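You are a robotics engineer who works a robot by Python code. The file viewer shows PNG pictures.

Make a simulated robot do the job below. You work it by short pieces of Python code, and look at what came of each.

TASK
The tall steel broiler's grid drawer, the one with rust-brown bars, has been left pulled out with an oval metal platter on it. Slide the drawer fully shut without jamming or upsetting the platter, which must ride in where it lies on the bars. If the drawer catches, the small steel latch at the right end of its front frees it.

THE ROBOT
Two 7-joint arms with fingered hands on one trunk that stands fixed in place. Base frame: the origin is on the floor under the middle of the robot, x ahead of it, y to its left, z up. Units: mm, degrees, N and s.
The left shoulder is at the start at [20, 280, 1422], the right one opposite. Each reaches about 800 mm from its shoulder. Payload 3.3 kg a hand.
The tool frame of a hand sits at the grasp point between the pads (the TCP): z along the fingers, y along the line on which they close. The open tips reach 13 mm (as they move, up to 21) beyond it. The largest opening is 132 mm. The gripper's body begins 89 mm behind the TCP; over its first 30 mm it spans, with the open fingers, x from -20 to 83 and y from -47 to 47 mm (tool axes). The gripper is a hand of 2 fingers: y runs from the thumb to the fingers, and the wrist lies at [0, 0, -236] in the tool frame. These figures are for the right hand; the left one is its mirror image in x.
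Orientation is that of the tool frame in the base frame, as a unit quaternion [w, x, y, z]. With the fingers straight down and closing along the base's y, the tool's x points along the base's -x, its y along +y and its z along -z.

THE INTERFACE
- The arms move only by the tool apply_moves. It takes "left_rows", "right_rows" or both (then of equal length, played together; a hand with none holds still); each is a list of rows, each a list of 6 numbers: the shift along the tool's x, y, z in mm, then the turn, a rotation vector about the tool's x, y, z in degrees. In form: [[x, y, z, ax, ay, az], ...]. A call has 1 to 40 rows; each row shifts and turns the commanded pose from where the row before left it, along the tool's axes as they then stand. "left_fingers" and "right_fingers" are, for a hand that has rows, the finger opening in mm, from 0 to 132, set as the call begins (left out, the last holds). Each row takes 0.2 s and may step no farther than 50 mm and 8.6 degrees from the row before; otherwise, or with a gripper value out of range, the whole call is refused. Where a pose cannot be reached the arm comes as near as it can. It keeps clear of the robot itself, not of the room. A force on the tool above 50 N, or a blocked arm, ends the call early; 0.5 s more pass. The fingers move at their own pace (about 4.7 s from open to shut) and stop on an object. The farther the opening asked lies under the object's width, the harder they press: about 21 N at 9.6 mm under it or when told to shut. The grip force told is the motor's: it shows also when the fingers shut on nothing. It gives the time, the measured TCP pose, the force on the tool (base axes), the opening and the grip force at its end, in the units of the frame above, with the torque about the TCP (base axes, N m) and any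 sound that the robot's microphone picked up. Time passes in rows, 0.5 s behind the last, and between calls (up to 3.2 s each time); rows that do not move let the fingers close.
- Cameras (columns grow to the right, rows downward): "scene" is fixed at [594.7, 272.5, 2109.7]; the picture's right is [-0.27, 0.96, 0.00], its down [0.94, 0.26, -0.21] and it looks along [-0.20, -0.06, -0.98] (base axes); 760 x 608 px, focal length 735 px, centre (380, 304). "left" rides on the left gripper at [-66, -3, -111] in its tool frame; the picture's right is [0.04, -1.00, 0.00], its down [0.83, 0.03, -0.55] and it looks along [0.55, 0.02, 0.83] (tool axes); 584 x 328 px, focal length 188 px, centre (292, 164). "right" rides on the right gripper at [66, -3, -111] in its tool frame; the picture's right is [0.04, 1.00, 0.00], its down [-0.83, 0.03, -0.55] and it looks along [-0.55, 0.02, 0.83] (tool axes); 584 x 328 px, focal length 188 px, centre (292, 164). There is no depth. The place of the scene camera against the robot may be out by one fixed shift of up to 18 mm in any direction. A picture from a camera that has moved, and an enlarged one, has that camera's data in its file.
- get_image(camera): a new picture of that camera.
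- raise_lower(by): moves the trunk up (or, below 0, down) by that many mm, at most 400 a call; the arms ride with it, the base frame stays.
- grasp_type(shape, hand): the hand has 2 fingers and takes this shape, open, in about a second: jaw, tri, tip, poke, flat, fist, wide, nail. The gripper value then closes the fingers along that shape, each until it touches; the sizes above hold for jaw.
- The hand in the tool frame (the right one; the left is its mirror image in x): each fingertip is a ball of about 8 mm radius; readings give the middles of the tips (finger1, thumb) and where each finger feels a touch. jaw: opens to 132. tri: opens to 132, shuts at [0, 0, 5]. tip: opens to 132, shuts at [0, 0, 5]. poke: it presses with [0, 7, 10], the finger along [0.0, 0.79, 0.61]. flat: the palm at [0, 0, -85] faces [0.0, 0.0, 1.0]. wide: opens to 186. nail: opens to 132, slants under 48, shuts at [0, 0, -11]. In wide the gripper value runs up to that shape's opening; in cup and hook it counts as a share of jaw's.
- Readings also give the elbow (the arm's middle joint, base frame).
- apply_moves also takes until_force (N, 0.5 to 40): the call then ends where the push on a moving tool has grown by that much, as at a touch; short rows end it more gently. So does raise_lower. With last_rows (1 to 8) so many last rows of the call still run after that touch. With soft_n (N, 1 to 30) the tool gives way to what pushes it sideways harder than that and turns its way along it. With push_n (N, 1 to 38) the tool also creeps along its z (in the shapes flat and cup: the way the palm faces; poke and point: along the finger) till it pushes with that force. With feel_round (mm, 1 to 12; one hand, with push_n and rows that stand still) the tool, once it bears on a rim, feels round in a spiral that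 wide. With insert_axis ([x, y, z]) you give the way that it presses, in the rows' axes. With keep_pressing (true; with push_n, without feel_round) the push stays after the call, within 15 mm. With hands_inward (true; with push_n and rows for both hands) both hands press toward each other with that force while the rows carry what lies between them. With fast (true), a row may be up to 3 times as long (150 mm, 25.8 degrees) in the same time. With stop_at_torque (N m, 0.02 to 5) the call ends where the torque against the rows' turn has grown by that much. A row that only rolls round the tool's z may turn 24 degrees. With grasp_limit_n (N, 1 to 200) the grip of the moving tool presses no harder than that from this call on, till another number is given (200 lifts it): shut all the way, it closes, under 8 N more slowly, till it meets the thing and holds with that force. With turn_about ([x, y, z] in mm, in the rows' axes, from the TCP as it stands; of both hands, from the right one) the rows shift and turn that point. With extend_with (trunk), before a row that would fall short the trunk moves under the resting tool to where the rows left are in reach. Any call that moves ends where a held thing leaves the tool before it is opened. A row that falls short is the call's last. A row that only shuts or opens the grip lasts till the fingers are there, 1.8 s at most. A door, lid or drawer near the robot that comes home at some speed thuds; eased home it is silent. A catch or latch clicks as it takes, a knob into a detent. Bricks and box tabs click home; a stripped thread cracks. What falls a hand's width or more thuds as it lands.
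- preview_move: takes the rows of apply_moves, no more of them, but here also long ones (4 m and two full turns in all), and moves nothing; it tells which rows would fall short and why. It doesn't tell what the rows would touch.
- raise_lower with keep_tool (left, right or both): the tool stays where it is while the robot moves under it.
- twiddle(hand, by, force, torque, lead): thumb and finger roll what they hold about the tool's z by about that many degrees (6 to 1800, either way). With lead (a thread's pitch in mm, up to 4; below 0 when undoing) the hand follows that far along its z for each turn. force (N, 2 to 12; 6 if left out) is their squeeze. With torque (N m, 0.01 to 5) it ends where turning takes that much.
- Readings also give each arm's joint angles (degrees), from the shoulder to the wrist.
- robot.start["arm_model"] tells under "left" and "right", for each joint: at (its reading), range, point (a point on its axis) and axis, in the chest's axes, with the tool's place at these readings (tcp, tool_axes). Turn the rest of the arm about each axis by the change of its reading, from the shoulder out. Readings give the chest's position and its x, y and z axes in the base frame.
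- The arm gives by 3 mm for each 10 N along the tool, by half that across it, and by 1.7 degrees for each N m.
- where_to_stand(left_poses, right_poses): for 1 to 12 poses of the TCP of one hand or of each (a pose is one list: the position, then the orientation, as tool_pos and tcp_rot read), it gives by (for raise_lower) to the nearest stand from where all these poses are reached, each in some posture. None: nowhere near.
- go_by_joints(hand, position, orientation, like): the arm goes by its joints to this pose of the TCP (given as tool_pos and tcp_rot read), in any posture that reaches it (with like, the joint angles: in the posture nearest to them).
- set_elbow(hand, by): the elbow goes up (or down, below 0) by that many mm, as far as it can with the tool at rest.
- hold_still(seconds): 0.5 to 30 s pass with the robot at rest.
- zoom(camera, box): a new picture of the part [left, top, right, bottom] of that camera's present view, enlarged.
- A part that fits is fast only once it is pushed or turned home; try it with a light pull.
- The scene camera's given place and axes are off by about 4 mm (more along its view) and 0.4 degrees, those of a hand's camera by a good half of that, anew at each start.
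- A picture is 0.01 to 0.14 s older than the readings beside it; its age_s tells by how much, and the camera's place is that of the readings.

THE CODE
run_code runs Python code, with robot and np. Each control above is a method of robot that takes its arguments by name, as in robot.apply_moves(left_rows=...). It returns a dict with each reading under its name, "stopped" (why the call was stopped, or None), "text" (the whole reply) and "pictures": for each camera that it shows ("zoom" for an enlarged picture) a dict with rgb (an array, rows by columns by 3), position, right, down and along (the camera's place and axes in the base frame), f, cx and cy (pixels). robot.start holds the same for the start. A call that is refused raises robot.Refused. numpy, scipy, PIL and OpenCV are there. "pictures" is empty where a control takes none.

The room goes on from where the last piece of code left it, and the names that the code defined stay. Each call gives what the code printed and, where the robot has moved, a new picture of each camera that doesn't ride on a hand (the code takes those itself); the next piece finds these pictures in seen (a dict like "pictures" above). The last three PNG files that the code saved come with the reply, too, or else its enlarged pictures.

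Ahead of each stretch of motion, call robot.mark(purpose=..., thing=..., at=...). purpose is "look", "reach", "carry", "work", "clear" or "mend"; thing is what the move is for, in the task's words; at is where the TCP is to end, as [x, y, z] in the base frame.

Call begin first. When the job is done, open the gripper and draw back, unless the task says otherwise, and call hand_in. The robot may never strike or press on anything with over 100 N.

Request:
begin()

```text
The code runs in /workdir/runs/start0.
clock: 0.0
left_tool_pos: [307.9, 420.9, 1296.9]
left_tcp_rot: [0.0, 0.001, 1.0, 0.0]
left_wrist_force: [-0.5, 0.4, -0.5]
left_torque: [-0.01, 0.01, -0.02]
left_finger_gap: 132.1
left_grip_force: 0.1
left_shape: jaw
left_fingertips: [[0.4, 73.5, 5.3], [0.6, -75.1, 4.9]]
left_joint angles: [-12.2, 137.7, 17.7, 115.6, -65.6, 40.5, -132.2]
left_elbow: [94.7, 472.1, 1632.3]
right_tool_pos: [346.2, 9.4, 1370.7]
right_tcp_rot: [0.0, 0.0, 1.0, -0.001]
right_wrist_force: [-0.3, -0.3, 0.3]
right_torque: [-0.02, 0.01, -0.03]
right_finger_gap: 132.2
right_grip_force: 0.1
right_shape: jaw
right_fingertips: [[0.0, 74.1, 4.9], [-0.3, -73.3, 5.0]]
right_joint angles: [149.6, -17.8, -123.6, 70.7, -53.8, 69.9, 94.7]
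right_elbow: [171.0, -168.6, 1647.8]
trunk travel left (down, up): [-703.0, 58.0]
chest position: [3.8, 2.8, 1421.2]
chest axes: [[1.0, 0.0, -0.0033], [0.0, 1.0, -0.0021], [0.0033, 0.0021, 1.0]]
at 0 s; pictures: scene
```

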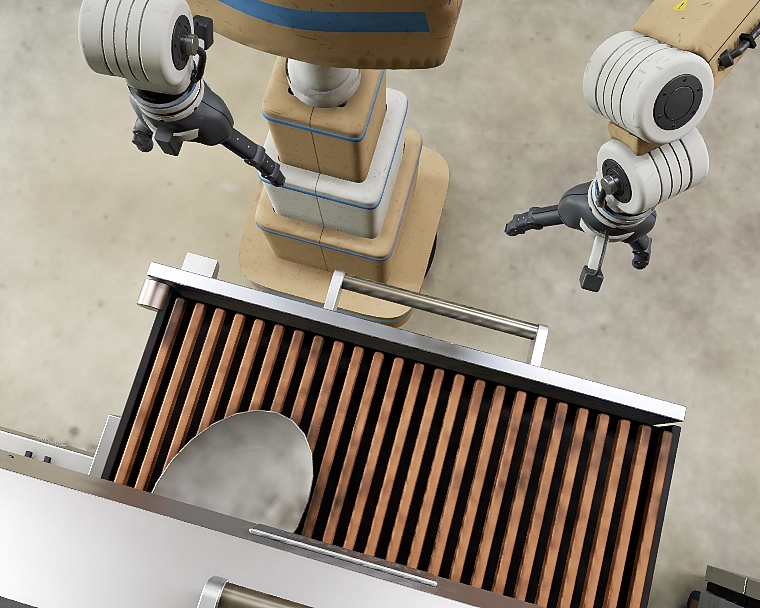

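```python
from PIL import Image
print(robot.start.keys())
print(robot.start['arm_model'])
P={}
for c in ['scene','left','right']:
    r=robot.get_image(camera=c)
    p=r['pictures'][c]; P[c]=p
    print(c,{k:v for k,v in p.items() if k!='rgb'})
    im=Image.fromarray(p['rgb']); im=im.resize((im.width*2,im.height*2),Image.LANCZOS); im.save(c+'0.png')
```

```text
dict_keys(['stopped', 'text', 'clock', 'left_tool_pos', 'left_tcp_rot', 'left_wrist_force', 'left_torque', 'left_finger_gap', 'left_grip_force', 'left_shape', 'left_fingertips', 'left_joint angles', 'left_elbow', 'right_tool_pos', 'right_tcp_rot', 'right_wrist_force', 'right_torque', 'right_finger_gap', 'right_grip_force', 'right_shape', 'right_fingertips', 'right_joint angles', 'right_elbow', 'trunk travel left (down, up)', 'chest position', 'chest axes', 'pictures', 'arm_model'])
{'left': {'at': [-12.22, 137.7, 17.73, 115.6, -65.57, 40.51, -132.25], 'range': [[-66.0, 170.0], [-23.0, 147.0], [-147.0, 147.0], [2.0, 144.0], [-84.0, 84.0], [-115.0, 115.0], [-172.0, 172.0]], 'point': [[16.1, 211.1, 1.4], [16.1, 277.2, 1.5], [29.6, 335.8, 64.9], [88.7, 466.4, 212.6], [265.3, 383.1, 169.2], [299.7, 414.1, 115.7], [299.9, 414.3, 60.7]], 'axis': [[0.0, -1.0, -0.0021], [0.9779, 0.0005, -0.2091], [-0.1546, -0.6715, -0.7247], [0.1637, 0.706, -0.6891], [-0.5604, -0.5083, -0.6539], [-0.6715, 0.741, -0.0005], [-0.0046, -0.0034, 1.0]], 'slides': [False, False, False, False, False, False, False], 'tcp': [300.7, 414.9, -120.6], 'tool_axes': [[-1.0, 0.0011, -0.0045], [0.0011, 1.0, 0.0034], [0.0046, 0.0034, -1.0]]}, 'right': {'at': [149.58, -17.85, -123.58, 70.7, -53.8, 69.91, 94.67], 'range': [[-66.0, 170.0], [-23.0, 147.0], [-147.0, 147.0], [2.0, 144.0], [-84.0, 84.0], [-115.0, 115.0], [-172.0, 172.0]], 'point': [[16.1, -217.2,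 0.5], [16.1, -283.3, 0.3], [58.0, -256.6, 72.2], [165.7, -172.0, 225.9], [271.8, -3.0, 213.4], [338.2, 2.5, 189.4], [338.5, 2.7, 134.4]], 'axis': [[0.0, -1.0, -0.0021], [0.8638, 0.0011, -0.5039], [0.4796, 0.3048, 0.8228], [-0.8051, 0.5259, 0.2745], [0.3373, 0.0252, 0.941], [-0.0817, 0.9967, 0.0026], [0.0053, 0.003, -1.0]], 'slides': [False, False, False, False, False, False, False], 'tcp': [339.5, 3.3, -46.9], 'tool_axes': [[-1.0, -0.0003, -0.0053], [-0.0003, 1.0, 0.003], [0.0053, 0.003, -1.0]]}}
scene {'position': array([ 594.7,  272.5, 2109.7]), 'right': array([-0.2667,  0.9638,  0.    ]), 'down': array([ 0.9427,  0.2609, -0.208 ]), 'along': array([-0.2005, -0.0555, -0.9781]), 'f': 734.9, 'cx': 380.0, 'cy': 304.0, 'age_s': 0.101}
left {'position': array([ 373.1,  417.6, 1407. ]), 'right': array([-0.0407, -0.9992,  0.0022]), 'down': array([-0.831 ,  0.035 ,  0.5552]), 'along': array([-0.5548,  0.0207, -0.8318]), 'f': 188.2, 'cx': 292.0, 'cy': 164.0, 'age_s': 0.104}
right {'position': array([ 281.1,    5.9, 1482.4]), 'right': array([-0.0424,  0.9991, -0.0019]), 'down': array([0.8333, 0.0365, 0.5516]), 'along': array([ 0.5512,  0.0218, -0.8341]), 'f': 188.2, 'cx': 292.0, 'cy': 164.0, 'age_s': 0.117}
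at 0 s; pictures: scene0.png, left0.png, right0.png
```

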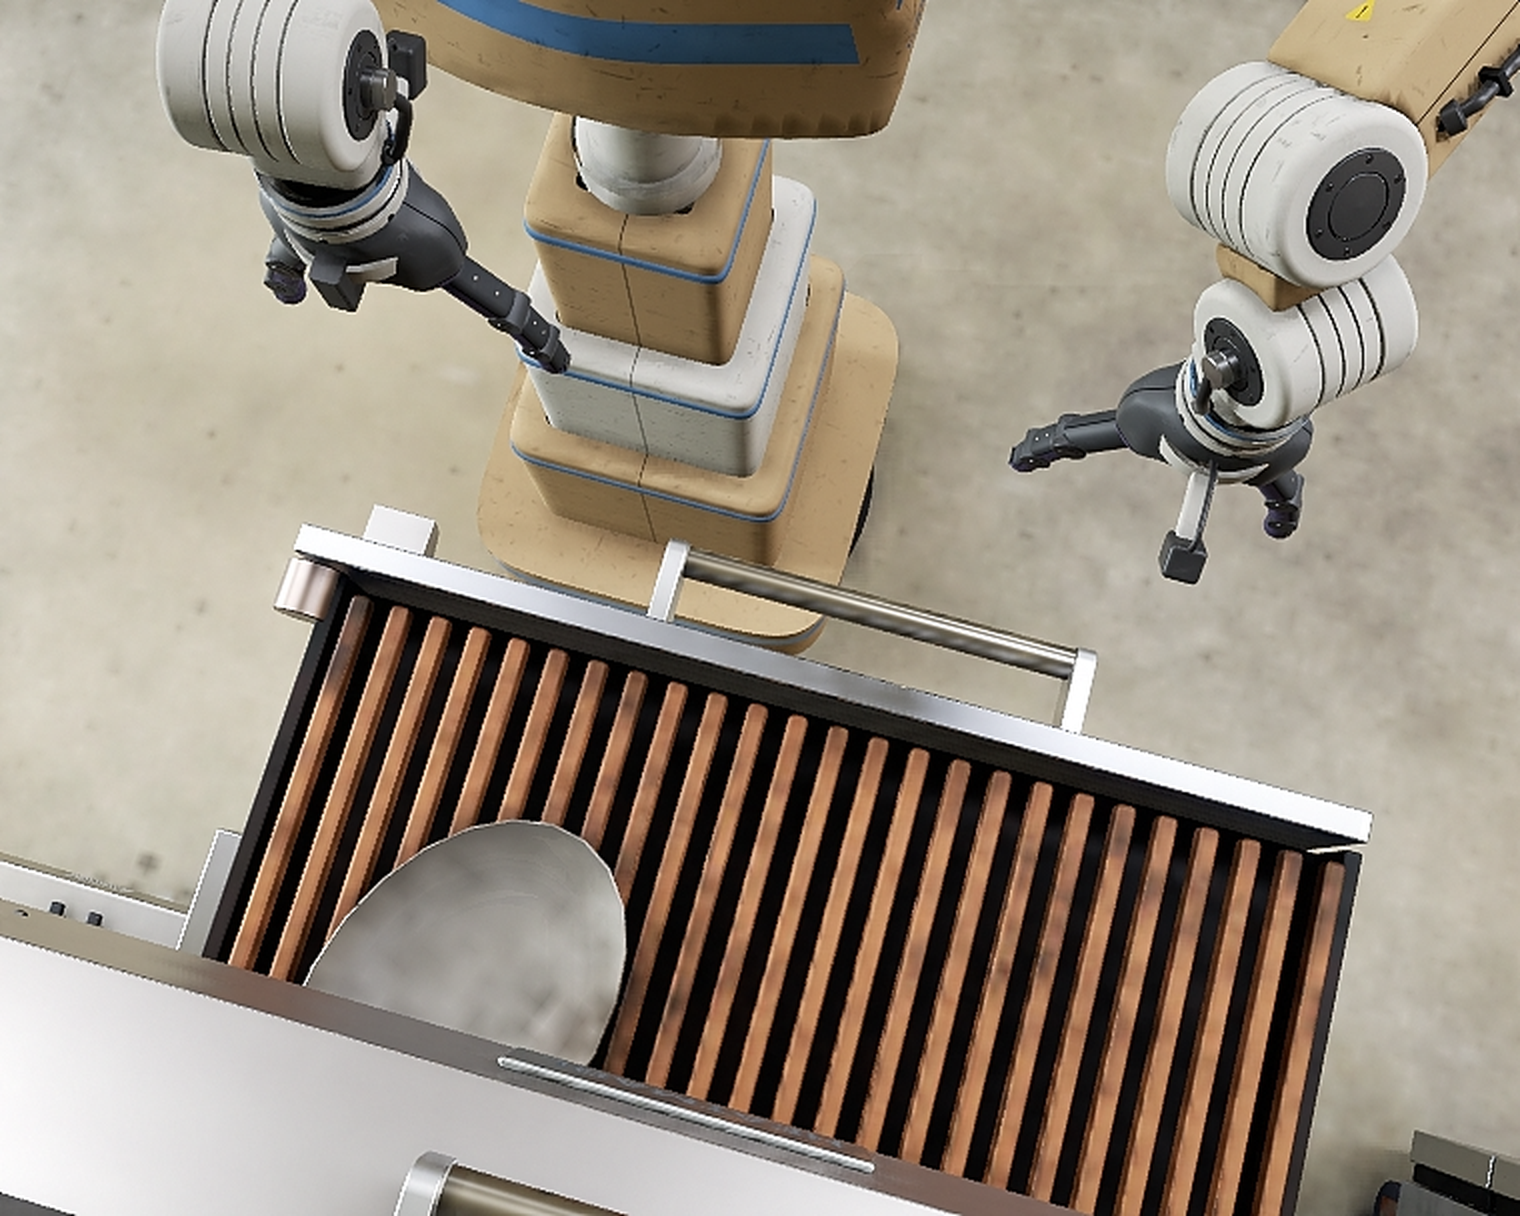

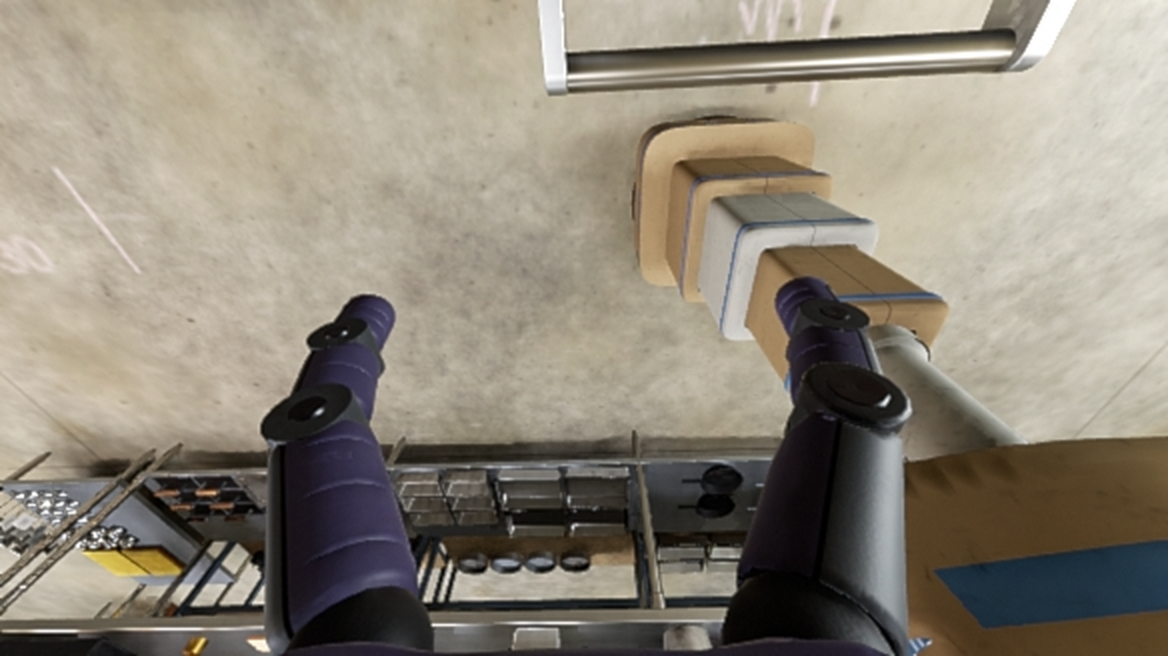

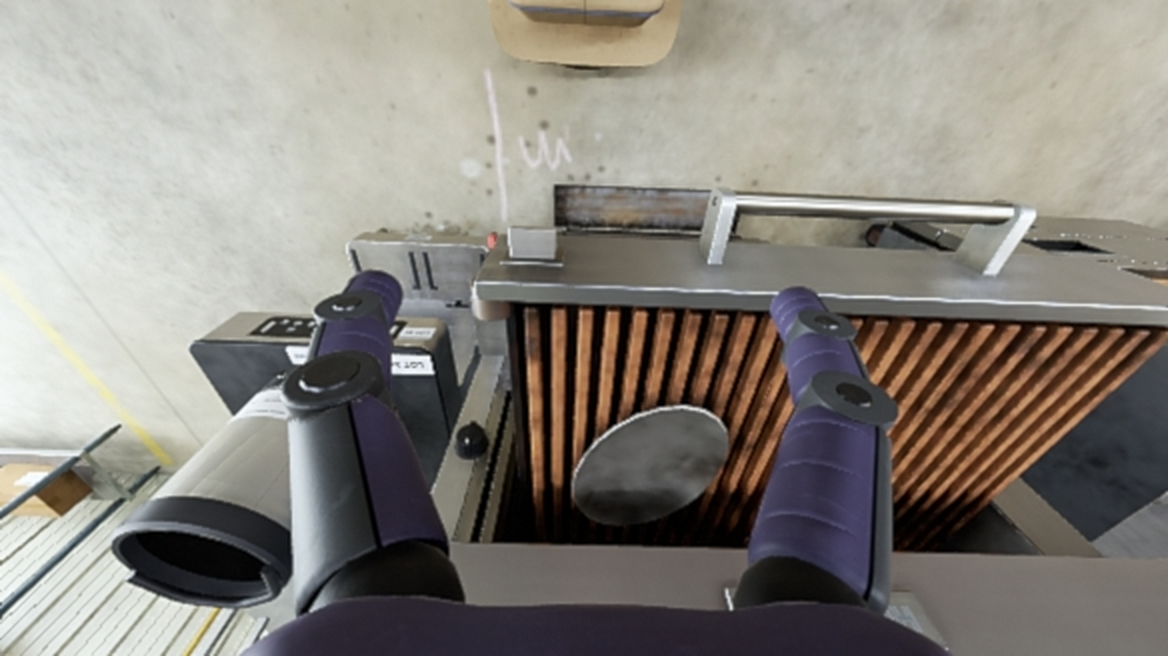

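```python
Z={}
def zm(name,cam,box):
    r=robot.zoom(camera=cam,box=box); p=r['pictures']['zoom']; Z[name]=p
    Image.fromarray(p['rgb']).save(name+'.png'); print(name,p['rgb'].shape,p['f'],p['cx'],p['cy'])
    return p
zm('s_latch','scene',[120,230,260,342])
zm('r_latch','right',[220,90,330,180])
zm('r_handle','right',[330,70,560,190])
```

```text
s_latch (608, 760, 3) 3989.7 1411.4 401.7
r_latch (328, 584, 3) 685.9 354.0 269.7
r_handle (328, 584, 3) 477.8 -96.5 250.3
at 0 s; pictures: s_latch.png, r_latch.png, r_handle.png
```

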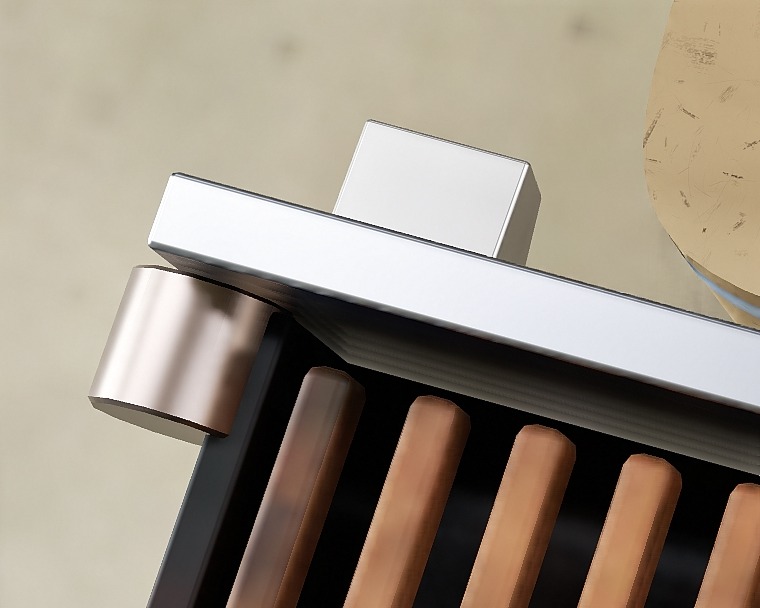

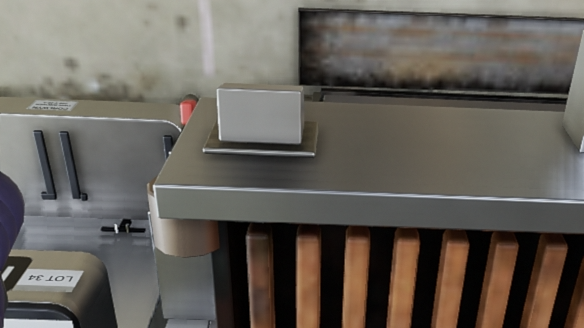

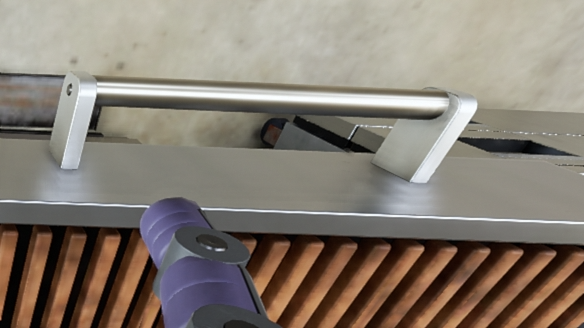

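```python
def ray(p,u,v):
    d=p['along']+p['right']*(u-p['cx'])/p['f']+p['down']*(v-p['cy'])/p['f']
    return np.array(p['position'],float),d/np.linalg.norm(d)
def tri(*obs):
    A=np.zeros((3,3));b=np.zeros(3);R=[ray(*o) for o in obs]
    for o,d in R:
        M=np.eye(3)-np.outer(d,d);A+=M;b+=M@o
    x=np.linalg.solve(A,b)
    return x.round(1),[round(float(np.linalg.norm(np.cross(x-o,d))),1) for o,d in R]
def atz(p,u,v,z):
    o,d=ray(p,u,v);return (o+d*(z-o[2])/d[2]).round(1)
def atx(p,u,v,x):
    o,d=ray(p,u,v);return (o+d*(x-o[0])/d[0]).round(1)
def proj(p,X):
    d=np.array(X)-p['position'];z=d@p['along']
    return np.array([p['cx']+p['f']*(d@p['right'])/z,p['cy']+p['f']*(d@p['down'])/z]).round(1)
S,L,R=P['scene'],P['left'],P['right']
print('front top right corner',tri((Z['s_latch'],174,174),(Z['r_latch'],155,186)))
print('front top right back corner',tri((Z['s_latch'],149,244),(Z['r_latch'],160,217)))
print('latch top front right',tri((Z['s_latch'],368,121),(Z['r_latch'],218,90)))
print('latch top front left',tri((Z['s_latch'],528,163),(Z['r_latch'],302,92)))
print('bar right end',tri((S,686/2,565/2),(L,1014/2,50/2),(R,737/2,205/2)))
print('bar left end',tri((S,1074/2,664/2),(L,567/2,73/2),(R,1012/2,213/2)))
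print('bracket L top front',tri((S,1088/2,652/2),(L,557/2,92/2),(R,1027/2,209/2)))
zm('s_handle','scene',[310,240,570,400]);zm('l_handle','left',[250,0,560,100]);zm('s_body','scene',[0,380,280,608])
```

```text
front top right corner (array([ 431.2,  -81.3, 1188.7]), [1.6, 1.6])
front top right back corner (array([ 448.9,  -81.5, 1187.3]), [1.3, 1.3])
latch top front right (array([ 397.9,  -55.9, 1145.5]), [2.2, 2.2])
latch top front left (array([ 397.5,  -14.1, 1143.8]), [2.1, 2.1])
bar right end (array([ 375.6,  155.9, 1121.1]), [3.1, 2.1, 2.1])
bar left end (array([ 373.1,  430.8, 1111.9]), [4.6, 3.8, 1.4])
bracket L top front (array([ 364.7,  437.1, 1117.6]), [5.3, 2.4, 3.2])
s_handle (608, 760, 3) 2148.3 204.6 257.2
l_handle (328, 584, 3) 354.5 79.1 309.0
s_body (608, 760, 3) 1959.8 1013.3 -202.7
at 0 s; pictures: s_handle.png, l_handle.png, s_body.png
```

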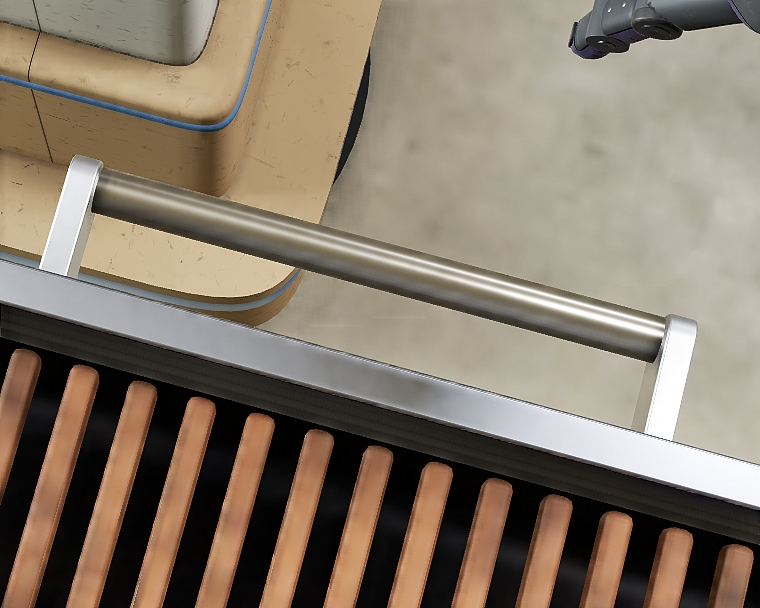

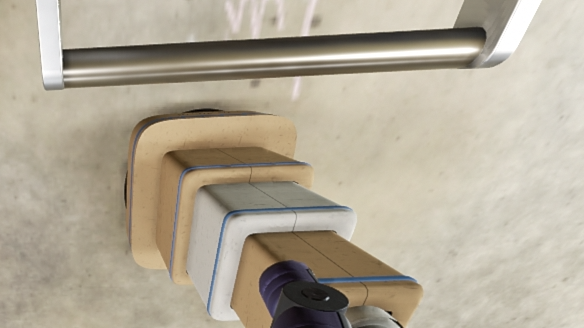

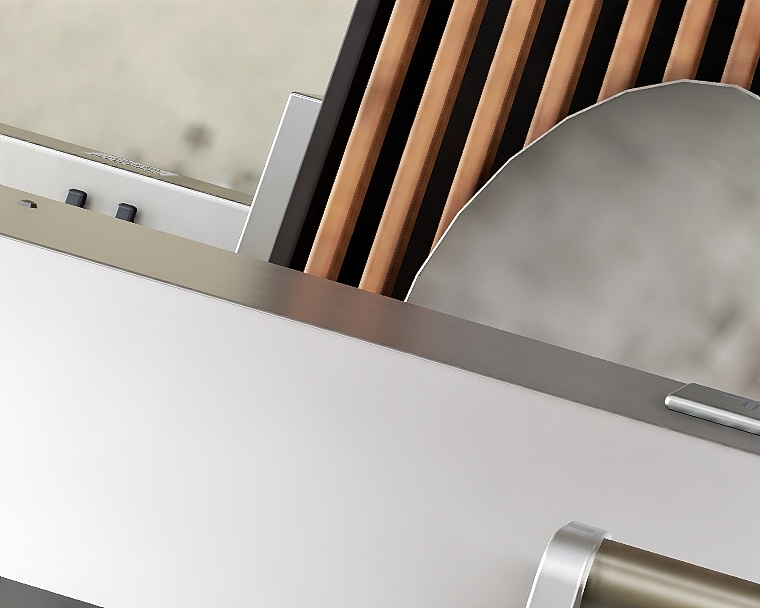

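```python
a=atz(S,302/2,524/2,1188);b=atz(S,1372/2,814/2,1188);print(a,b,np.degrees(np.arctan2(b[0]-a[0],b[1]-a[1])))
a=atz(S,1362/2,855/2,1150);b=atz(S,1296/2,1210/2,1150);print(a,b,np.degrees(np.arctan2(b[1]-a[1],b[0]-a[0])))
print('bar r',tri((Z['s_handle'],97,190),(Z['l_handle'],484,47),(Z['r_handle'],94,91)))
print('bar l',tri((Z['s_handle'],661,339),(Z['l_handle'],63,68),(Z['r_handle'],443,104)))
print('bar r LR',tri((Z['l_handle'],484,47),(Z['r_handle'],94,91)))
print('bar l LR',tri((Z['l_handle'],63,68),(Z['r_handle'],443,104)))
print('platter near tip',tri((S,530/2,821/2),(R,690/2,406/2)))
print('rail',tri((Z['s_body'],292,94),(R,479/2,356/2)))
print('plate on body',tri((S,499/2,1060/2),(R,727/2,608/2)))
zm('r_body','right',[200,160,420,300]);zm('r_body2','right',[400,120,584,328]);zm('r_latch2','right',[236,104,296,144])
```

```text
[ 431.3  -81.2 1188. ] [ 430.5  622.4 1188. ] -0.06514582697284065
[ 451.4  635.4 1150. ] [ 674.4  636.1 1150. ] 0.17985163197135198
bar r (array([ 374.2,  154.3, 1118.9]), [4.1, 3.0, 2.9])
bar l (array([ 373.3,  430.4, 1109.7]), [4.5, 3.6, 1.5])
bar r LR (array([ 374.4,  151.4, 1118.6]), [1.7, 1.7])
bar l LR (array([ 374.6,  428.3, 1109.3]), [1.4, 1.4])
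platter near tip (array([ 571.2,  125.2, 1193.3]), [6.8, 6.8])
rail (array([ 638.5, -133. , 1026.2]), [7.1, 7.1])
plate on body (array([ 697.7,  161.7, 1328.9]), [1.2, 1.2])
r_body (328, 584, 3) 440.9 249.8 9.4
r_body2 (328, 584, 3) 296.8 123.5 69.4
r_latch2 (328, 584, 3) 1543.2 505.2 492.0
at 0 s; pictures: r_body.png, r_body2.png, r_latch2.png
```

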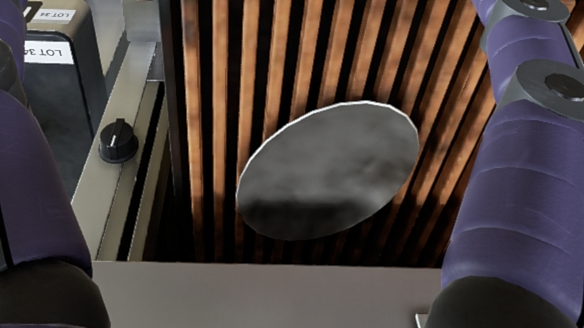

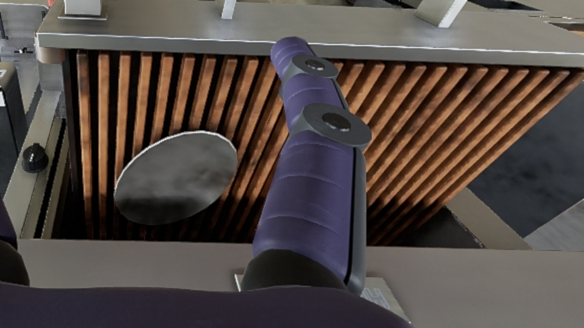

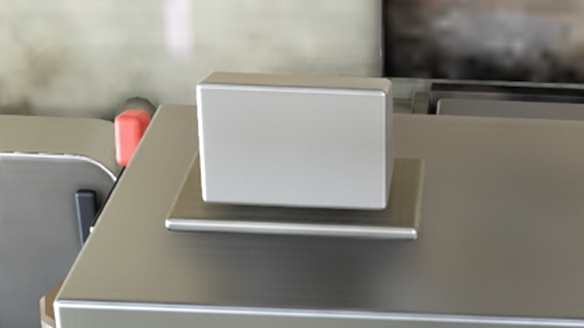

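```python
q=Z['r_latch2']
print('front top corner',atx(q,55,301,431.2),'front bottom corner',atx(q,160,105,431.2))
for n,(u,v) in dict(pl_top_r=(166,220),pl_top_l=(417,229),pl_bot_l=(423,160),pl_bot_r=(198,153)).items(): print(n,atx(q,u,v,428.2))
print('plate back', atx(q,167,230,431.2))
for n,(u,v) in dict(top_r=(197,86),top_l=(387,92),bot_l=(391,78),bot_r=(213,72)).items(): print(n,atx(q,u,v,397.8))
print('block back',atz(q,203,201,1145),atz(q,386,208,1145))
# body
rb=Z['r_body']
for x in (690,700,720):
    print(x,'lintel low',atx(rb,93,260,x),atx(S,100,478,x),atx(S,520,607,x),'top edge',atx(S,0,468,x))
im=Image.fromarray(q['rgb']).resize((1168,656),Image.LANCZOS);im.save('big.png')
zm('s_latch2','scene',[170,240,235,292]);zm('s_right','scene',[600,380,760,508])
```

```text
front top corner [ 431.2  -83.5 1188.4] front bottom corner [ 431.2  -84.1 1067.6]
pl_top_r [ 428.2  -66.7 1151.4]
pl_top_l [ 428.2   -8.9 1150.8]
pl_bot_l [ 428.2   -9.5 1107.9]
pl_bot_r [ 428.2  -66.4 1109.4]
plate back [ 431.2  -66.9 1150.2]
top_r [ 397.8  -58.3 1146.9]
top_l [ 397.8  -16.2 1145.6]
bot_l [ 397.8  -15.9 1136. ]
bot_r [ 397.8  -56.3 1137. ]
block back [ 425.9  -59.1 1145. ] [ 425.8  -16.5 1145. ]
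690 lintel low [ 690.  -117.1 1278. ] [ 690.    -4.2 1322.1] [ 690.   436.  1371.6] top edge [ 690.   -47.1 1449. ]
700 lintel low [ 700.  -120.1 1273. ] [ 700.   -33.2 1239.5] [ 700.   453.2 1294.2] top edge [ 700.   -80.7 1379.7]
720 lintel low [ 720.  -126.1 1263. ] [ 720.   -91.3 1074.2] [ 720.   487.5 1139.3] top edge [ 720.  -147.7 1241. ]
s_latch2 (608, 760, 3) 8593.2 2455.4 748.3
s_right (608, 760, 3) 3491.0 -1045.0 -361.0
at 0 s; pictures: big.png, s_latch2.png, s_right.png
```

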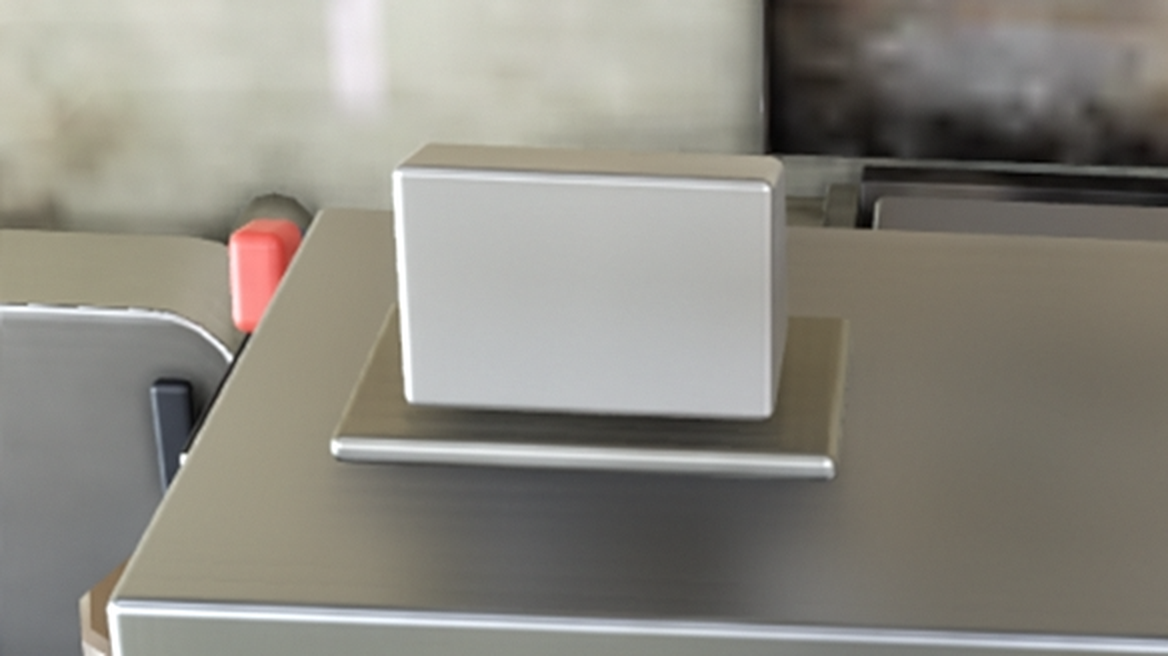

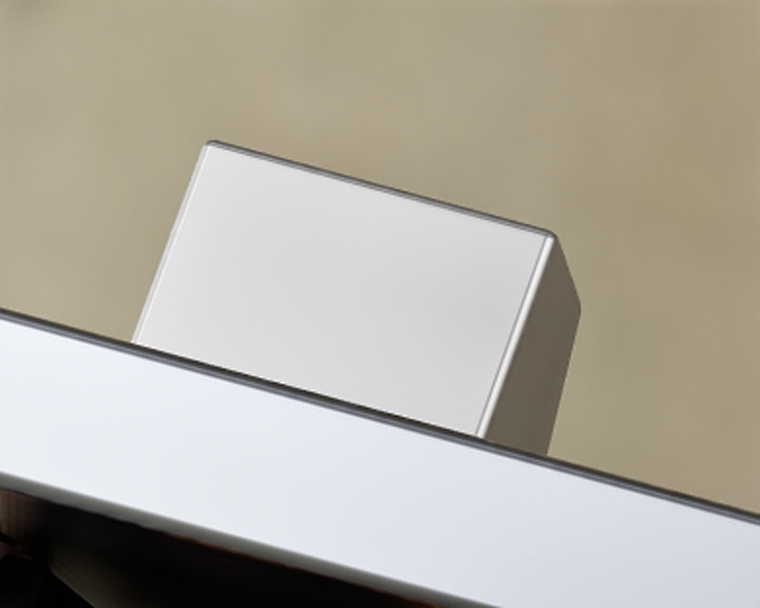

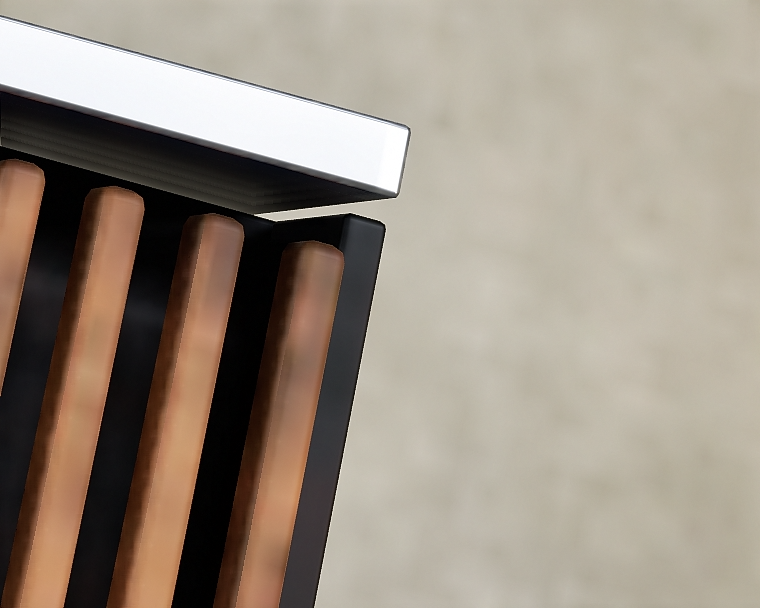

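```python
from scipy.spatial.transform import Rotation as Ro, Slerp
def q2R(q): return Ro.from_quat([q[1],q[2],q[3],q[0]])
def R2q(r):
    q=r.as_quat();return [float(q[3]),float(q[0]),float(q[1]),float(q[2])]
def frame(x,z):
    z=np.array(z,float);z/=np.linalg.norm(z);x=np.array(x,float);x-=z*(x@z);x/=np.linalg.norm(x)
    return Ro.from_matrix(np.c_[x,np.cross(z,x),z])
def rows_from(poses):
    out=[]
    for (p0,r0),(p1,r1) in zip(poses[:-1],poses[1:]):
        out.append([float(v) for v in np.r_[r0.inv().apply(np.array(p1)-p0),np.degrees((r0.inv()*r1).as_rotvec())]])
    return out
def path(p0,r0,p1,r1,n,via=None,ease=True):
    p0=np.array(p0,float);p1=np.array(p1,float);sl=Slerp([0,1],Ro.concatenate([r0,r1]));o=[]
    for i in range(n+1):
        t=i/n
        if ease: t=0.5*t+0.5*(3*t*t-2*t**3)
        p=p0+(p1-p0)*t if via is None else (1-t)**2*p0+2*t*(1-t)*np.array(via,float)+t*t*p1
        o.append((p,sl(min(1,t))))
    return o
def show(r,h=('left','right')):
    print('t',r.get('clock'),'stopped',r['stopped'])
    for s in h:
        print(s,{k[len(s)+1:]:v for k,v in r.items() if k.startswith(s+'_')})
    for k,v in r.items():
        if not k.startswith(('left_','right_')) and k not in('text','pictures','stopped','clock','chest axes'): print(k,v)
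st=robot.start
pL=np.array(st['left_tool_pos']);rL=q2R(st['left_tcp_rot'])
pR=np.array(st['right_tool_pos']);rR=q2R(st['right_tcp_rot'])
bar=np.array([374,291,1114.])
for th in (35,45,55,65):
    t=np.radians(th);z=np.array([np.sin(t),0,-np.cos(t)]);G=frame([0,-1,0],z)
    ps=[(pL,rL),(bar-60*z,G),(bar,G),(bar+[150,0,0],G),(bar+[260,0,0],G),(bar+[350,0,0],G)]
    print(th,robot.preview_move(left_rows=rows_from(ps))['text'])
    print(robot.where_to_stand(left_poses=[list(map(float,p))+R2q(r) for p,r in ps[1:]])['text'])
```

```text
35 left hand would fall short: row 1, 2, 3, 4, 5 (row 1: joint 4 at its end (1 is at the shoulder); short by 67.0 mm and 34.0 degrees; no clear posture reaches the last pose from here; with extend_with the robot looks for a place from which the rows are in reach)
left fingertips at the last pose, as now bent (base frame): [[665.0, 290.0, 1068.0], [787.0, 290.0, 1153.0]]
by: None
45 left hand would fall short: row 1, 2, 3, 4, 5 (row 1: joint 4 at its end (1 is at the shoulder); short by 89.0 mm and 45.0 degrees; another posture of the arm reaches the last pose; with extend_with the robot looks for a place from which the rows are in reach)
left fingertips at the last pose, as now bent (base frame): [[674.0, 290.0, 1059.0], [779.0, 290.0, 1164.0]]
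by: None
55 left hand would fall short: row 1, 2, 3, 4, 5 (row 1: joint 4 at its end (1 is at the shoulder); short by 104.0 mm and 53.0 degrees; another posture of the arm reaches the last pose; with extend_with the robot looks for a place from which the rows are in reach)
left fingertips at the last pose, as now bent (base frame): [[684.0, 290.0, 1051.0], [770.0, 290.0, 1173.0]]
by: None
65 left hand would fall short: row 1, 2, 3, 4, 5 (row 1: joint 4 at its end (1 is at the shoulder); short by 115.0 mm and 60.0 degrees; another posture of the arm reaches the last pose; with extend_with the robot looks for a place from which the rows are in reach)
left fingertips at the last pose, as now bent (base frame): [[696.0, 290.0, 1045.0], [759.0, 290.0, 1180.0]]
by: None
at 0 s; pictures: scene
```

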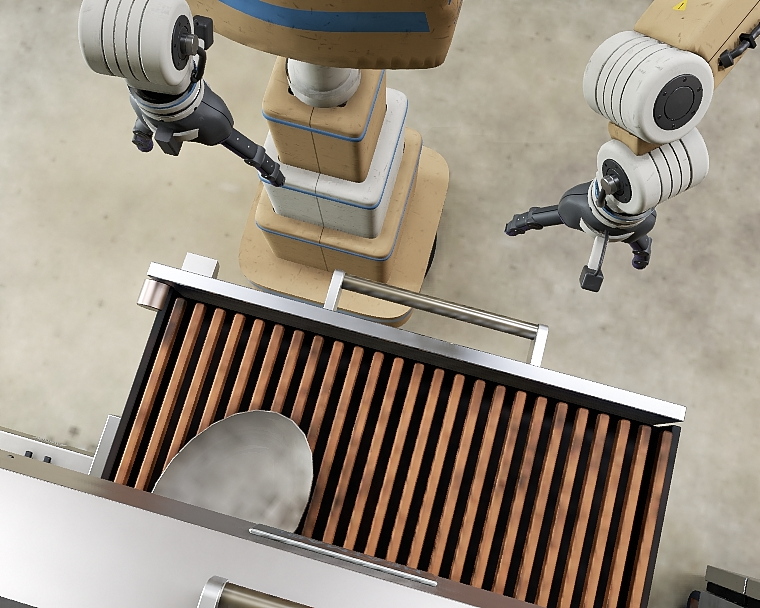

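```python
from scipy.optimize import least_squares
AM=st['arm_model']
CH=np.array(st['chest position']);CA=np.array(st['chest axes'])
def fk(h,q,dz=0):
    m=AM[h];Rm=np.eye(3);t=np.zeros(3);pts=[]
    for i in range(7):
        a=np.array(m['axis'][i]);a=a/np.linalg.norm(a);p=np.array(m['point'][i])
        pts.append(Rm@p+t)
        Ri=Ro.from_rotvec(a*np.radians(q[i]-m['at'][i])).as_matrix()
        t=Rm@(p-Ri@p)+t;Rm=Rm@Ri
    tc=Rm@np.array(m['tcp'])+t;Rt=Rm@np.array(m['tool_axes']).T
    f=lambda p:CH+CA.T@p+[0,0,dz]
    return f(tc),Ro.from_matrix(CA.T@Rt),[f(p) for p in pts]
for h in('left','right'):
    p,r,pts=fk(h,st[h+'_joint angles']);print(p.round(1),np.round(R2q(r),3),np.round(pts))
for e in (2,60,90,115,130,144):
    q=list(st['left_joint angles']);q[3]=e;p,r,pts=fk('left',q);print(e,np.linalg.norm(pts[5]-pts[1]))
for th in (0,10,20,25):
    t=np.radians(th);z=np.array([np.sin(t),0,-np.cos(t)]);G=frame([0,-1,0],z)
    ps=[(pL,rL),(bar-50*z,G),(bar,G),(bar+[150,0,0],G),(bar+[260,0,0],G),(bar+[350,0,0],G)]
    print(th,robot.preview_move(left_rows=rows_from(ps))['text'])
    print(robot.where_to_stand(left_poses=[list(map(float,p))+R2q(r) for p,r in ps[1:]])['text'])
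```

```text
[ 304.   417.7 1298.7] [ 0.001 -0.     1.     0.001] [[  20.  214. 1422.]
 [  20.  280. 1422.]
 [  34.  339. 1485.]
 [  93.  470. 1633.]
 [ 270.  386. 1589.]
 [ 304.  417. 1535.]
 [ 304.  417. 1480.]]
[ 343.4    5.8 1373.5] [0.001 0.    1.    0.001] [[  20. -214. 1422.]
 [  20. -280. 1422.]
 [  62. -254. 1494.]
 [ 170. -169. 1647.]
 [ 276.   -0. 1634.]
 [ 343.    5. 1610.]
 [ 343.    5. 1555.]]
2 523.4847425106545
60 482.80384827369613
90 414.26811764952777
115 337.01227772850916
130 283.9991976147287
144 231.67949841402393
0 left hand would fall short: row 3, 4, 5 (row 3: joint 1, 2 at its end (1 is at the shoulder); short by 128.0 mm and 0.0 degrees; no clear posture reaches the last pose from here; with extend_with the robot looks for a place from which the rows are in reach)
left fingertips at the last pose, as now bent (base frame): [[649.0, 289.0, 1110.0], [798.0, 290.0, 1110.0]]
by: None
10 left hand would fall short: row 3, 4, 5 (row 3: joint 1, 2 at its end (1 is at the shoulder); short by 81.0 mm and 0.0 degrees; no clear posture reaches the last pose from here; with extend_with the robot looks for a place from which the rows are in reach)
left fingertips at the last pose, as now bent (base frame): [[650.0, 290.0, 1097.0], [797.0, 290.0, 1123.0]]
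by: None
20 left hand would fall short: row 3, 4, 5 (row 3: joint 1, 2 at its end (1 is at the shoulder); short by 47.0 mm and 0.0 degrees; no clear posture reaches the last pose from here; with extend_with the robot looks for a place from which the rows are in reach)
left fingertips at the last pose, as now bent (base frame): [[655.0, 290.0, 1085.0], [795.0, 290.0, 1136.0]]
by: None
25 left hand would fall short: row 3, 4, 5 (row 3: joint 1, 2 at its end (1 is at the shoulder); short by 33.0 mm and 0.0 degrees; no clear posture reaches the last pose from here; with extend_with the robot looks for a place from which the rows are in reach)
left fingertips at the last pose, as now bent (base frame): [[658.0, 290.0, 1079.0], [793.0, 290.0, 1142.0]]
by: None
at 0 s; pictures: scene
```

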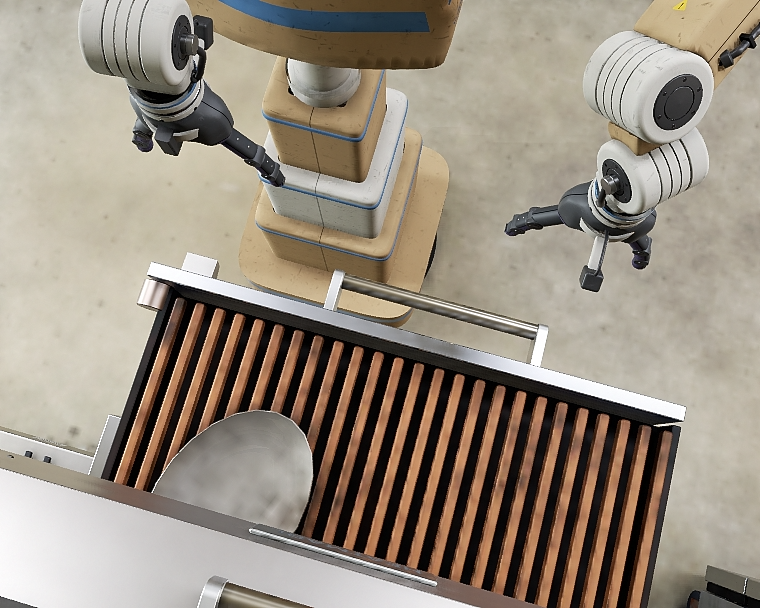

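```python
def rotm(a,t):
    K=np.array([[0,-a[2],a[1]],[a[2],0,-a[0]],[-a[1],a[0],0]]);return np.eye(3)+np.sin(t)*K+(1-np.cos(t))*K@K
MM={h:dict(ax=[np.array(a)/np.linalg.norm(a) for a in AM[h]['axis']],pt=np.array(AM[h]['point']),at=np.array(AM[h]['at']),rg=np.array(AM[h]['range']),tcp=np.array(AM[h]['tcp']),ta=np.array(AM[h]['tool_axes']).T) for h in AM}
def fk2(h,q,dz=0):
    m=MM[h];Rm=CA.T.copy();t=CH+[0,0,dz];pts=[]
    for i in range(7):
        p=m['pt'][i];pts.append(Rm@p+t);Ri=rotm(m['ax'][i],np.radians(q[i]-m['at'][i]))
        t=Rm@(p-Ri@p)+t;Rm=Rm@Ri
    return Rm@m['tcp']+t,Rm@m['ta'],pts
def ik(h,p,r,q0,dz=0,w=0.02,mg=3):
    Rt=r.as_matrix();rg=MM[h]['rg'];q0=np.clip(q0,rg[:,0]+mg+.01,rg[:,1]-mg-.01)
    def f(q):
        a,b,_=fk2(h,q,dz);return np.r_[a-p,200*(b-Rt).ravel(),w*(q-q0)]
    s=least_squares(f,q0,bounds=(rg[:,0]+mg,rg[:,1]-mg),max_nfev=60)
    return s.x,np.linalg.norm(s.fun[:12])
rng=np.random.default_rng(0)
def sols(h,p,r,n=14,dz=0):
    rg=MM[h]['rg'];o=[]
    for i in range(n):
        q,e=ik(h,p,r,rng.uniform(rg[:,0],rg[:,1])*0.8,dz,w=0.005)
        if e<1:o.append(q)
    return o
import time;t0=time.time()
for sx in (-1,1):
  for th in (25,35,75,90):
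    t=np.radians(th);z=np.array([np.sin(t),0,-np.cos(t)]);G=frame([0,sx,0],z)
    print('sx',sx,'th',th)
    for q in sorted(sols('left',bar,G,10),key=lambda q:q[1]):
        qq=q;reach=0
        for d in range(40,361,40):
            q2,e=ik('left',bar+[d,0,0],G,qq)
            if e>1:break
            reach=d;qq=q2
        print('  ',q.round(),fk2('left',q)[2][3].round(),reach,qq.round())
print(time.time()-t0)
print([atx(R,u/2,v/2,697) for u,v in [(445,540),(487,357),(1100,557),(1020,480),(1040,555),(995,505),(495,540)]])
```

```text
sx -1 th 25
   [ 90.  51. -97. 133. -81. -30.  -9.] [ 226.  488. 1419.] 280 [  91.    5. -134.   22.  -45.   27.  -51.]
   [ 90.  51. -97. 133. -81. -30.  -9.] [ 226.  488. 1419.] 280 [  91.    5. -134.   22.  -45.   27.  -51.]
   [ 90.  51. -97. 133. -81. -30.  -9.] [ 226.  488. 1419.] 280 [  91.    5. -134.   22.  -45.   27.  -51.]
   [ 90.  51. -97. 133. -81. -30.  -9.] [ 226.  488. 1419.] 280 [  91.    5. -134.   22.  -45.   27.  -51.]
   [ 90.  51. -97. 133. -81. -30.  -9.] [ 226.  488. 1419.] 280 [  91.    5. -134.   22.  -45.   27.  -51.]
sx -1 th 35
   [ 103.   47. -123.  140.  -66.  -47.   -2.] [ 235.  476. 1457.] 320 [  89.    6. -137.   23.  -33.   20.  -45.]
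   [  88.   51. -102.  140.  -81.  -46.   -2.] [ 225.  488. 1409.] 320 [  87.    5. -133.   19.  -35.   20.  -49.]
   [  88.   51. -102.  140.  -81.  -46.   -2.] [ 225.  488. 1409.] 320 [  87.    5. -133.   19.  -35.   20.  -49.]
   [  88.   51. -102.  140.  -81.  -46.   -2.] [ 225.  488. 1409.] 320 [  87.    5. -133.   19.  -35.   20.  -49.]
   [  88.   51. -102.  140.  -81.  -46.   -2.] [ 225.  488. 1409.] 320 [  87.    5. -133.   19.  -35.   20.  -49.]
   [  88.   51. -102.  140.  -81.  -46.   -2.] [ 225.  488. 1409.] 320 [  87.    5. -133.   19.  -35.   20.  -49.]
sx -1 th 75
   [   8.   51.  -84.  131.   81.  -26. -169.] [  51.  488. 1218.] 360 [  54.   18.  -66.   39.   13.  -14. -116.]
   [   8.   51.  -84.  131.   81.  -26. -169.] [  51.  488. 1218.] 360 [  54.   18.  -66.   39.   13.  -14. -116.]
sx -1 th 90
   [  -7.   44.  -67.  116.   71.   -3. -161.] [   3.  462. 1194.] 320 [  40.   15.  -53.   42.   31.    1. -131.]
   [   2.   46.  -81.  115.   81.   -6. -160.] [  34.  468. 1198.] 320 [  43.   16.  -64.   40.   35.   -2. -122.]
sx 1 th 25
sx 1 th 35
   [  -2.   -2.    3.  140.    2. -102.   -5.] [  36.  271. 1130.] 320 [ 61.   0.   2.  36.   1. -61.  -3.]
   [  10.   37.  -39.  140.   55. -102.   -3.] [  84.  443. 1187.] 320 [ 64.  -5.  14.  31.  21. -57. -27.]
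   [  33.   49.  -73.  140.   81. -101.   -2.] [ 142.  483. 1250.] 320 [ 66.  -6.  18.  29.  25. -55. -34.]
sx 1 th 75
   [-32. -15.  18. 133. -24. -23.   1.] [-108.  211. 1168.] 360 [ 44.  -3.  15.  40.  -5. -10. -14.]
   [-33. -12.  15. 133. -20. -23.   1.] [-113.  226. 1167.] 360 [ 44.  -2.  12.  40.  -4. -10. -11.]
   [-34.  -7.  10. 133. -12. -23.   2.] [-120.  252. 1167.] 360 [44. -1.  7. 40. -3. -9. -6.]
   [-35.  -1.   4. 133.  -5. -23.   3.] [-124.  277. 1167.] 360 [44.  1.  2. 40. -2. -9. -1.]
   [-35.   7.  -3. 133.   5. -23.   4.] [-123.  314. 1169.] 360 [44.  3. -5. 40.  0. -9.  6.]
   [-27.  32. -30. 132.  39. -23.   7.] [ -76.  423. 1186.] 360 [ 46.  10. -28.  40.   6. -10.  28.]
   [-11.  46. -57. 132.  63. -25.   9.] [  -9.  472. 1203.] 360 [ 49.  14. -47.  40.  10. -12.  46.]
   [ -8.  47. -61. 132.  67. -25.   9.] [   2.  477. 1206.] 360 [ 50.  15. -50.  40.  10. -12.  49.]
sx 1 th 90
   [-35.  -8.  12. 120. -14.   5.  -2.] [-121.  244. 1168.] 320 [32. -1.  9. 47. -7. 10. -7.]
   [-35.  13. -11. 120.  17.   5.   6.] [-119.  343. 1172.] 320 [ 33.   5. -11.  47.   7.  10.  11.]
   [-34.  16. -14. 120.  21.   5.   7.] [-115.  354. 1173.] 320 [ 33.   6. -14.  47.   8.  10.  14.]
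   [-31.  24. -24. 119.  33.   4.  10.] [ -97.  389. 1177.] 320 [ 34.   8. -22.  46.  14.   9.  21.]
   [-25.  33. -37. 118.  47.   2.  13.] [ -68.  422. 1182.] 320 [ 35.  11. -31.  45.  20.   7.  30.]
   [-17.  39. -52. 118.  60.  -1.  16.] [ -33.  448. 1188.] 320 [ 38.  13. -42.  44.  26.   5.  39.]
   [-12.  42. -59. 117.  66.  -2.  18.] [ -15.  456. 1191.] 320 [ 39.  14. -48.  43.  28.   3.  44.]
   [  2.  45. -81. 115.  81.  -6.  20.] [  34.  468. 1198.] 320 [ 43.  16. -64.  40.  35.  -2.  58.]
7.462521076202393
[array([ 697. , -125.2, 1272.6]), array([ 697. , -148.7,  957.1]), array([ 697. ,  593.8, 1274. ]), array([ 697. ,  598. , 1178.1]), array([ 697. ,  526.3, 1273.4]), array([ 697. ,  529.9, 1214.9]), array([ 697. ,  -72.3, 1271.3])]
at 0 s; pictures: none, as the robot has not moved
```

```python
q0=np.array(st['left_joint angles'])
for th in (75,80,85):
    t=np.radians(th);z=np.array([np.sin(t),0,-np.cos(t)]);G=frame([0,1,0],z)
    for D in (360,380,400):
        print(th,D,robot.where_to_stand(left_poses=[list(map(float,p))+R2q(G) for p in (bar-55*z,bar,bar+[200,0,0],bar+[D,0,0])])['text'])
th=80;t=np.radians(th);zG=np.array([np.sin(t),0,-np.cos(t)]);G=frame([0,1,0],zG)
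pre=bar-65*zG
qg,e=ik('left',pre,G,np.array([-35,28,-25,135,35,-20,7.]));print(qg.round(1),e)
poses=[]
for s in np.linspace(0,1,21):
    p,Rm,pts=fk2('left',q0+(qg-q0)*s);poses.append((p,Ro.from_matrix(Rm)))
    print(round(s,2),p.round(),(p+Rm@[0,75,5]).round(),(p+Rm@[0,-75,5]).round(),'cam',(p+Rm@[-75,0,-105]).round(),'wr',pts[5].round(),'el',pts[3].round())
poses[0]=(pL,rL)
print(robot.preview_move(left_rows=rows_from(poses+[(bar+[d,0,0],G) for d in (0,100,200,300,340,360,380)]))['text'])
```

```text
75 360 by: None
75 380 by: None
75 400 by: None
80 360 by: None
80 380 by: None
80 400 by: None
85 360 by: -600.0
85 380 by: None
85 400 by: None
[-44.9  29.1 -25.7 136.1  37.6  -5.6   3.7] 0.014349736254029377
0.0 [ 304.  418. 1299.] [ 304.  493. 1294.] [ 304.  343. 1294.] cam [ 379.  418. 1404.] wr [ 304.  417. 1535.] el [  93.  470. 1633.]
0.05 [ 307.  407. 1269.] [ 300.  480. 1256.] [ 315.  332. 1273.] cam [ 381.  425. 1374.] wr [ 305.  432. 1504.] el [  95.  490. 1611.]
0.1 [ 309.  392. 1242.] [ 294.  463. 1221.] [ 325.  320. 1254.] cam [ 380.  431. 1343.] wr [ 303.  444. 1473.] el [  95.  509. 1588.]
0.15 [ 310.  375. 1218.] [ 287.  440. 1189.] [ 334.  306. 1238.] cam [ 376.  433. 1313.] wr [ 299.  452. 1441.] el [  93.  526. 1563.]
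0.2 [ 310.  355. 1198.] [ 278.  413. 1162.] [ 343.  293. 1225.] cam [ 370.  432. 1282.] wr [ 293.  457. 1410.] el [  89.  540. 1538.]
0.25 [ 310.  334. 1181.] [ 270.  383. 1139.] [ 352.  281. 1214.] cam [ 361.  428. 1253.] wr [ 285.  460. 1379.] el [  83.  552. 1511.]
0.3 [ 310.  313. 1168.] [ 263.  350. 1123.] [ 360.  270. 1205.] cam [ 351.  422. 1225.] wr [ 275.  459. 1350.] el [  75.  561. 1484.]
0.35 [ 311.  292. 1159.] [ 256.  315. 1112.] [ 368.  262. 1198.] cam [ 338.  412. 1198.] wr [ 264.  456. 1322.] el [  66.  567. 1457.]
0.4 [ 312.  273. 1153.] [ 252.  281. 1108.] [ 375.  257. 1192.] cam [ 324.  400. 1174.] wr [ 251.  450. 1296.] el [  55.  570. 1430.]
0.45 [ 314.  256. 1151.] [ 251.  249. 1111.] [ 381.  254. 1186.] cam [ 308.  384. 1153.] wr [ 237.  443. 1273.] el [  42.  571. 1403.]
0.5 [ 317.  241. 1151.] [ 253.  220. 1118.] [ 386.  254. 1180.] cam [ 293.  367. 1135.] wr [ 222.  433. 1251.] el [  28.  569. 1378.]
0.55 [ 321.  231. 1153.] [ 258.  196. 1131.] [ 389.  257. 1173.] cam [ 277.  348. 1121.] wr [ 207.  422. 1232.] el [  12.  564. 1353.]
0.6 [ 325.  224. 1156.] [ 266.  178. 1146.] [ 390.  262. 1164.] cam [ 262.  327. 1111.] wr [ 191.  409. 1216.] el [  -5.  557. 1330.]
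0.65 [ 330.  222. 1159.] [ 277.  168. 1163.] [ 388.  268. 1154.] cam [ 248.  306. 1105.] wr [ 176.  396. 1202.] el [ -22.  546. 1308.]
0.7 [ 333.  224. 1162.] [ 290.  165. 1181.] [ 384.  275. 1141.] cam [ 236.  285. 1103.] wr [ 160.  382. 1191.] el [ -40.  534. 1289.]
0.75 [ 336.  229. 1162.] [ 303.  171. 1196.] [ 377.  282. 1128.] cam [ 227.  266. 1104.] wr [ 145.  367. 1182.] el [ -59.  518. 1271.]
0.8 [ 337.  238. 1161.] [ 316.  184. 1208.] [ 367.  288. 1113.] cam [ 219.  248. 1109.] wr [ 130.  352. 1175.] el [ -77.  501. 1256.]
0.85 [ 335.  250. 1156.] [ 326.  204. 1215.] [ 354.  292. 1097.] cam [ 214.  234. 1116.] wr [ 116.  336. 1170.] el [ -96.  481. 1243.]
0.9 [ 331.  263. 1149.] [ 333.  230. 1216.] [ 338.  294. 1081.] cam [ 210.  224. 1125.] wr [ 102.  321. 1167.] el [-113.  459. 1233.]
0.95 [ 322.  277. 1138.] [ 334.  260. 1211.] [ 321.  294. 1065.] cam [ 208.  218. 1135.] wr [  89.  306. 1166.] el [-130.  436. 1225.]
1.0 [ 310.  291. 1125.] [ 328.  291. 1198.] [ 302.  291. 1051.] cam [ 207.  216. 1144.] wr [  77.  291. 1166.] el [-146.  411. 1220.]
left hand would fall short: row 27 (row 27: the arm is stretched; short by 5.0 mm and 0.0 degrees; the last pose is in reach with the trunk moved by -150.0 mm; with extend_with the robot looks for a place from which the rows are in reach)
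left fingertips at the last pose, as now bent (base frame): [[771.0, 290.0, 1186.0], [745.0, 290.0, 1040.0]]
at 0 s; pictures: scene
```

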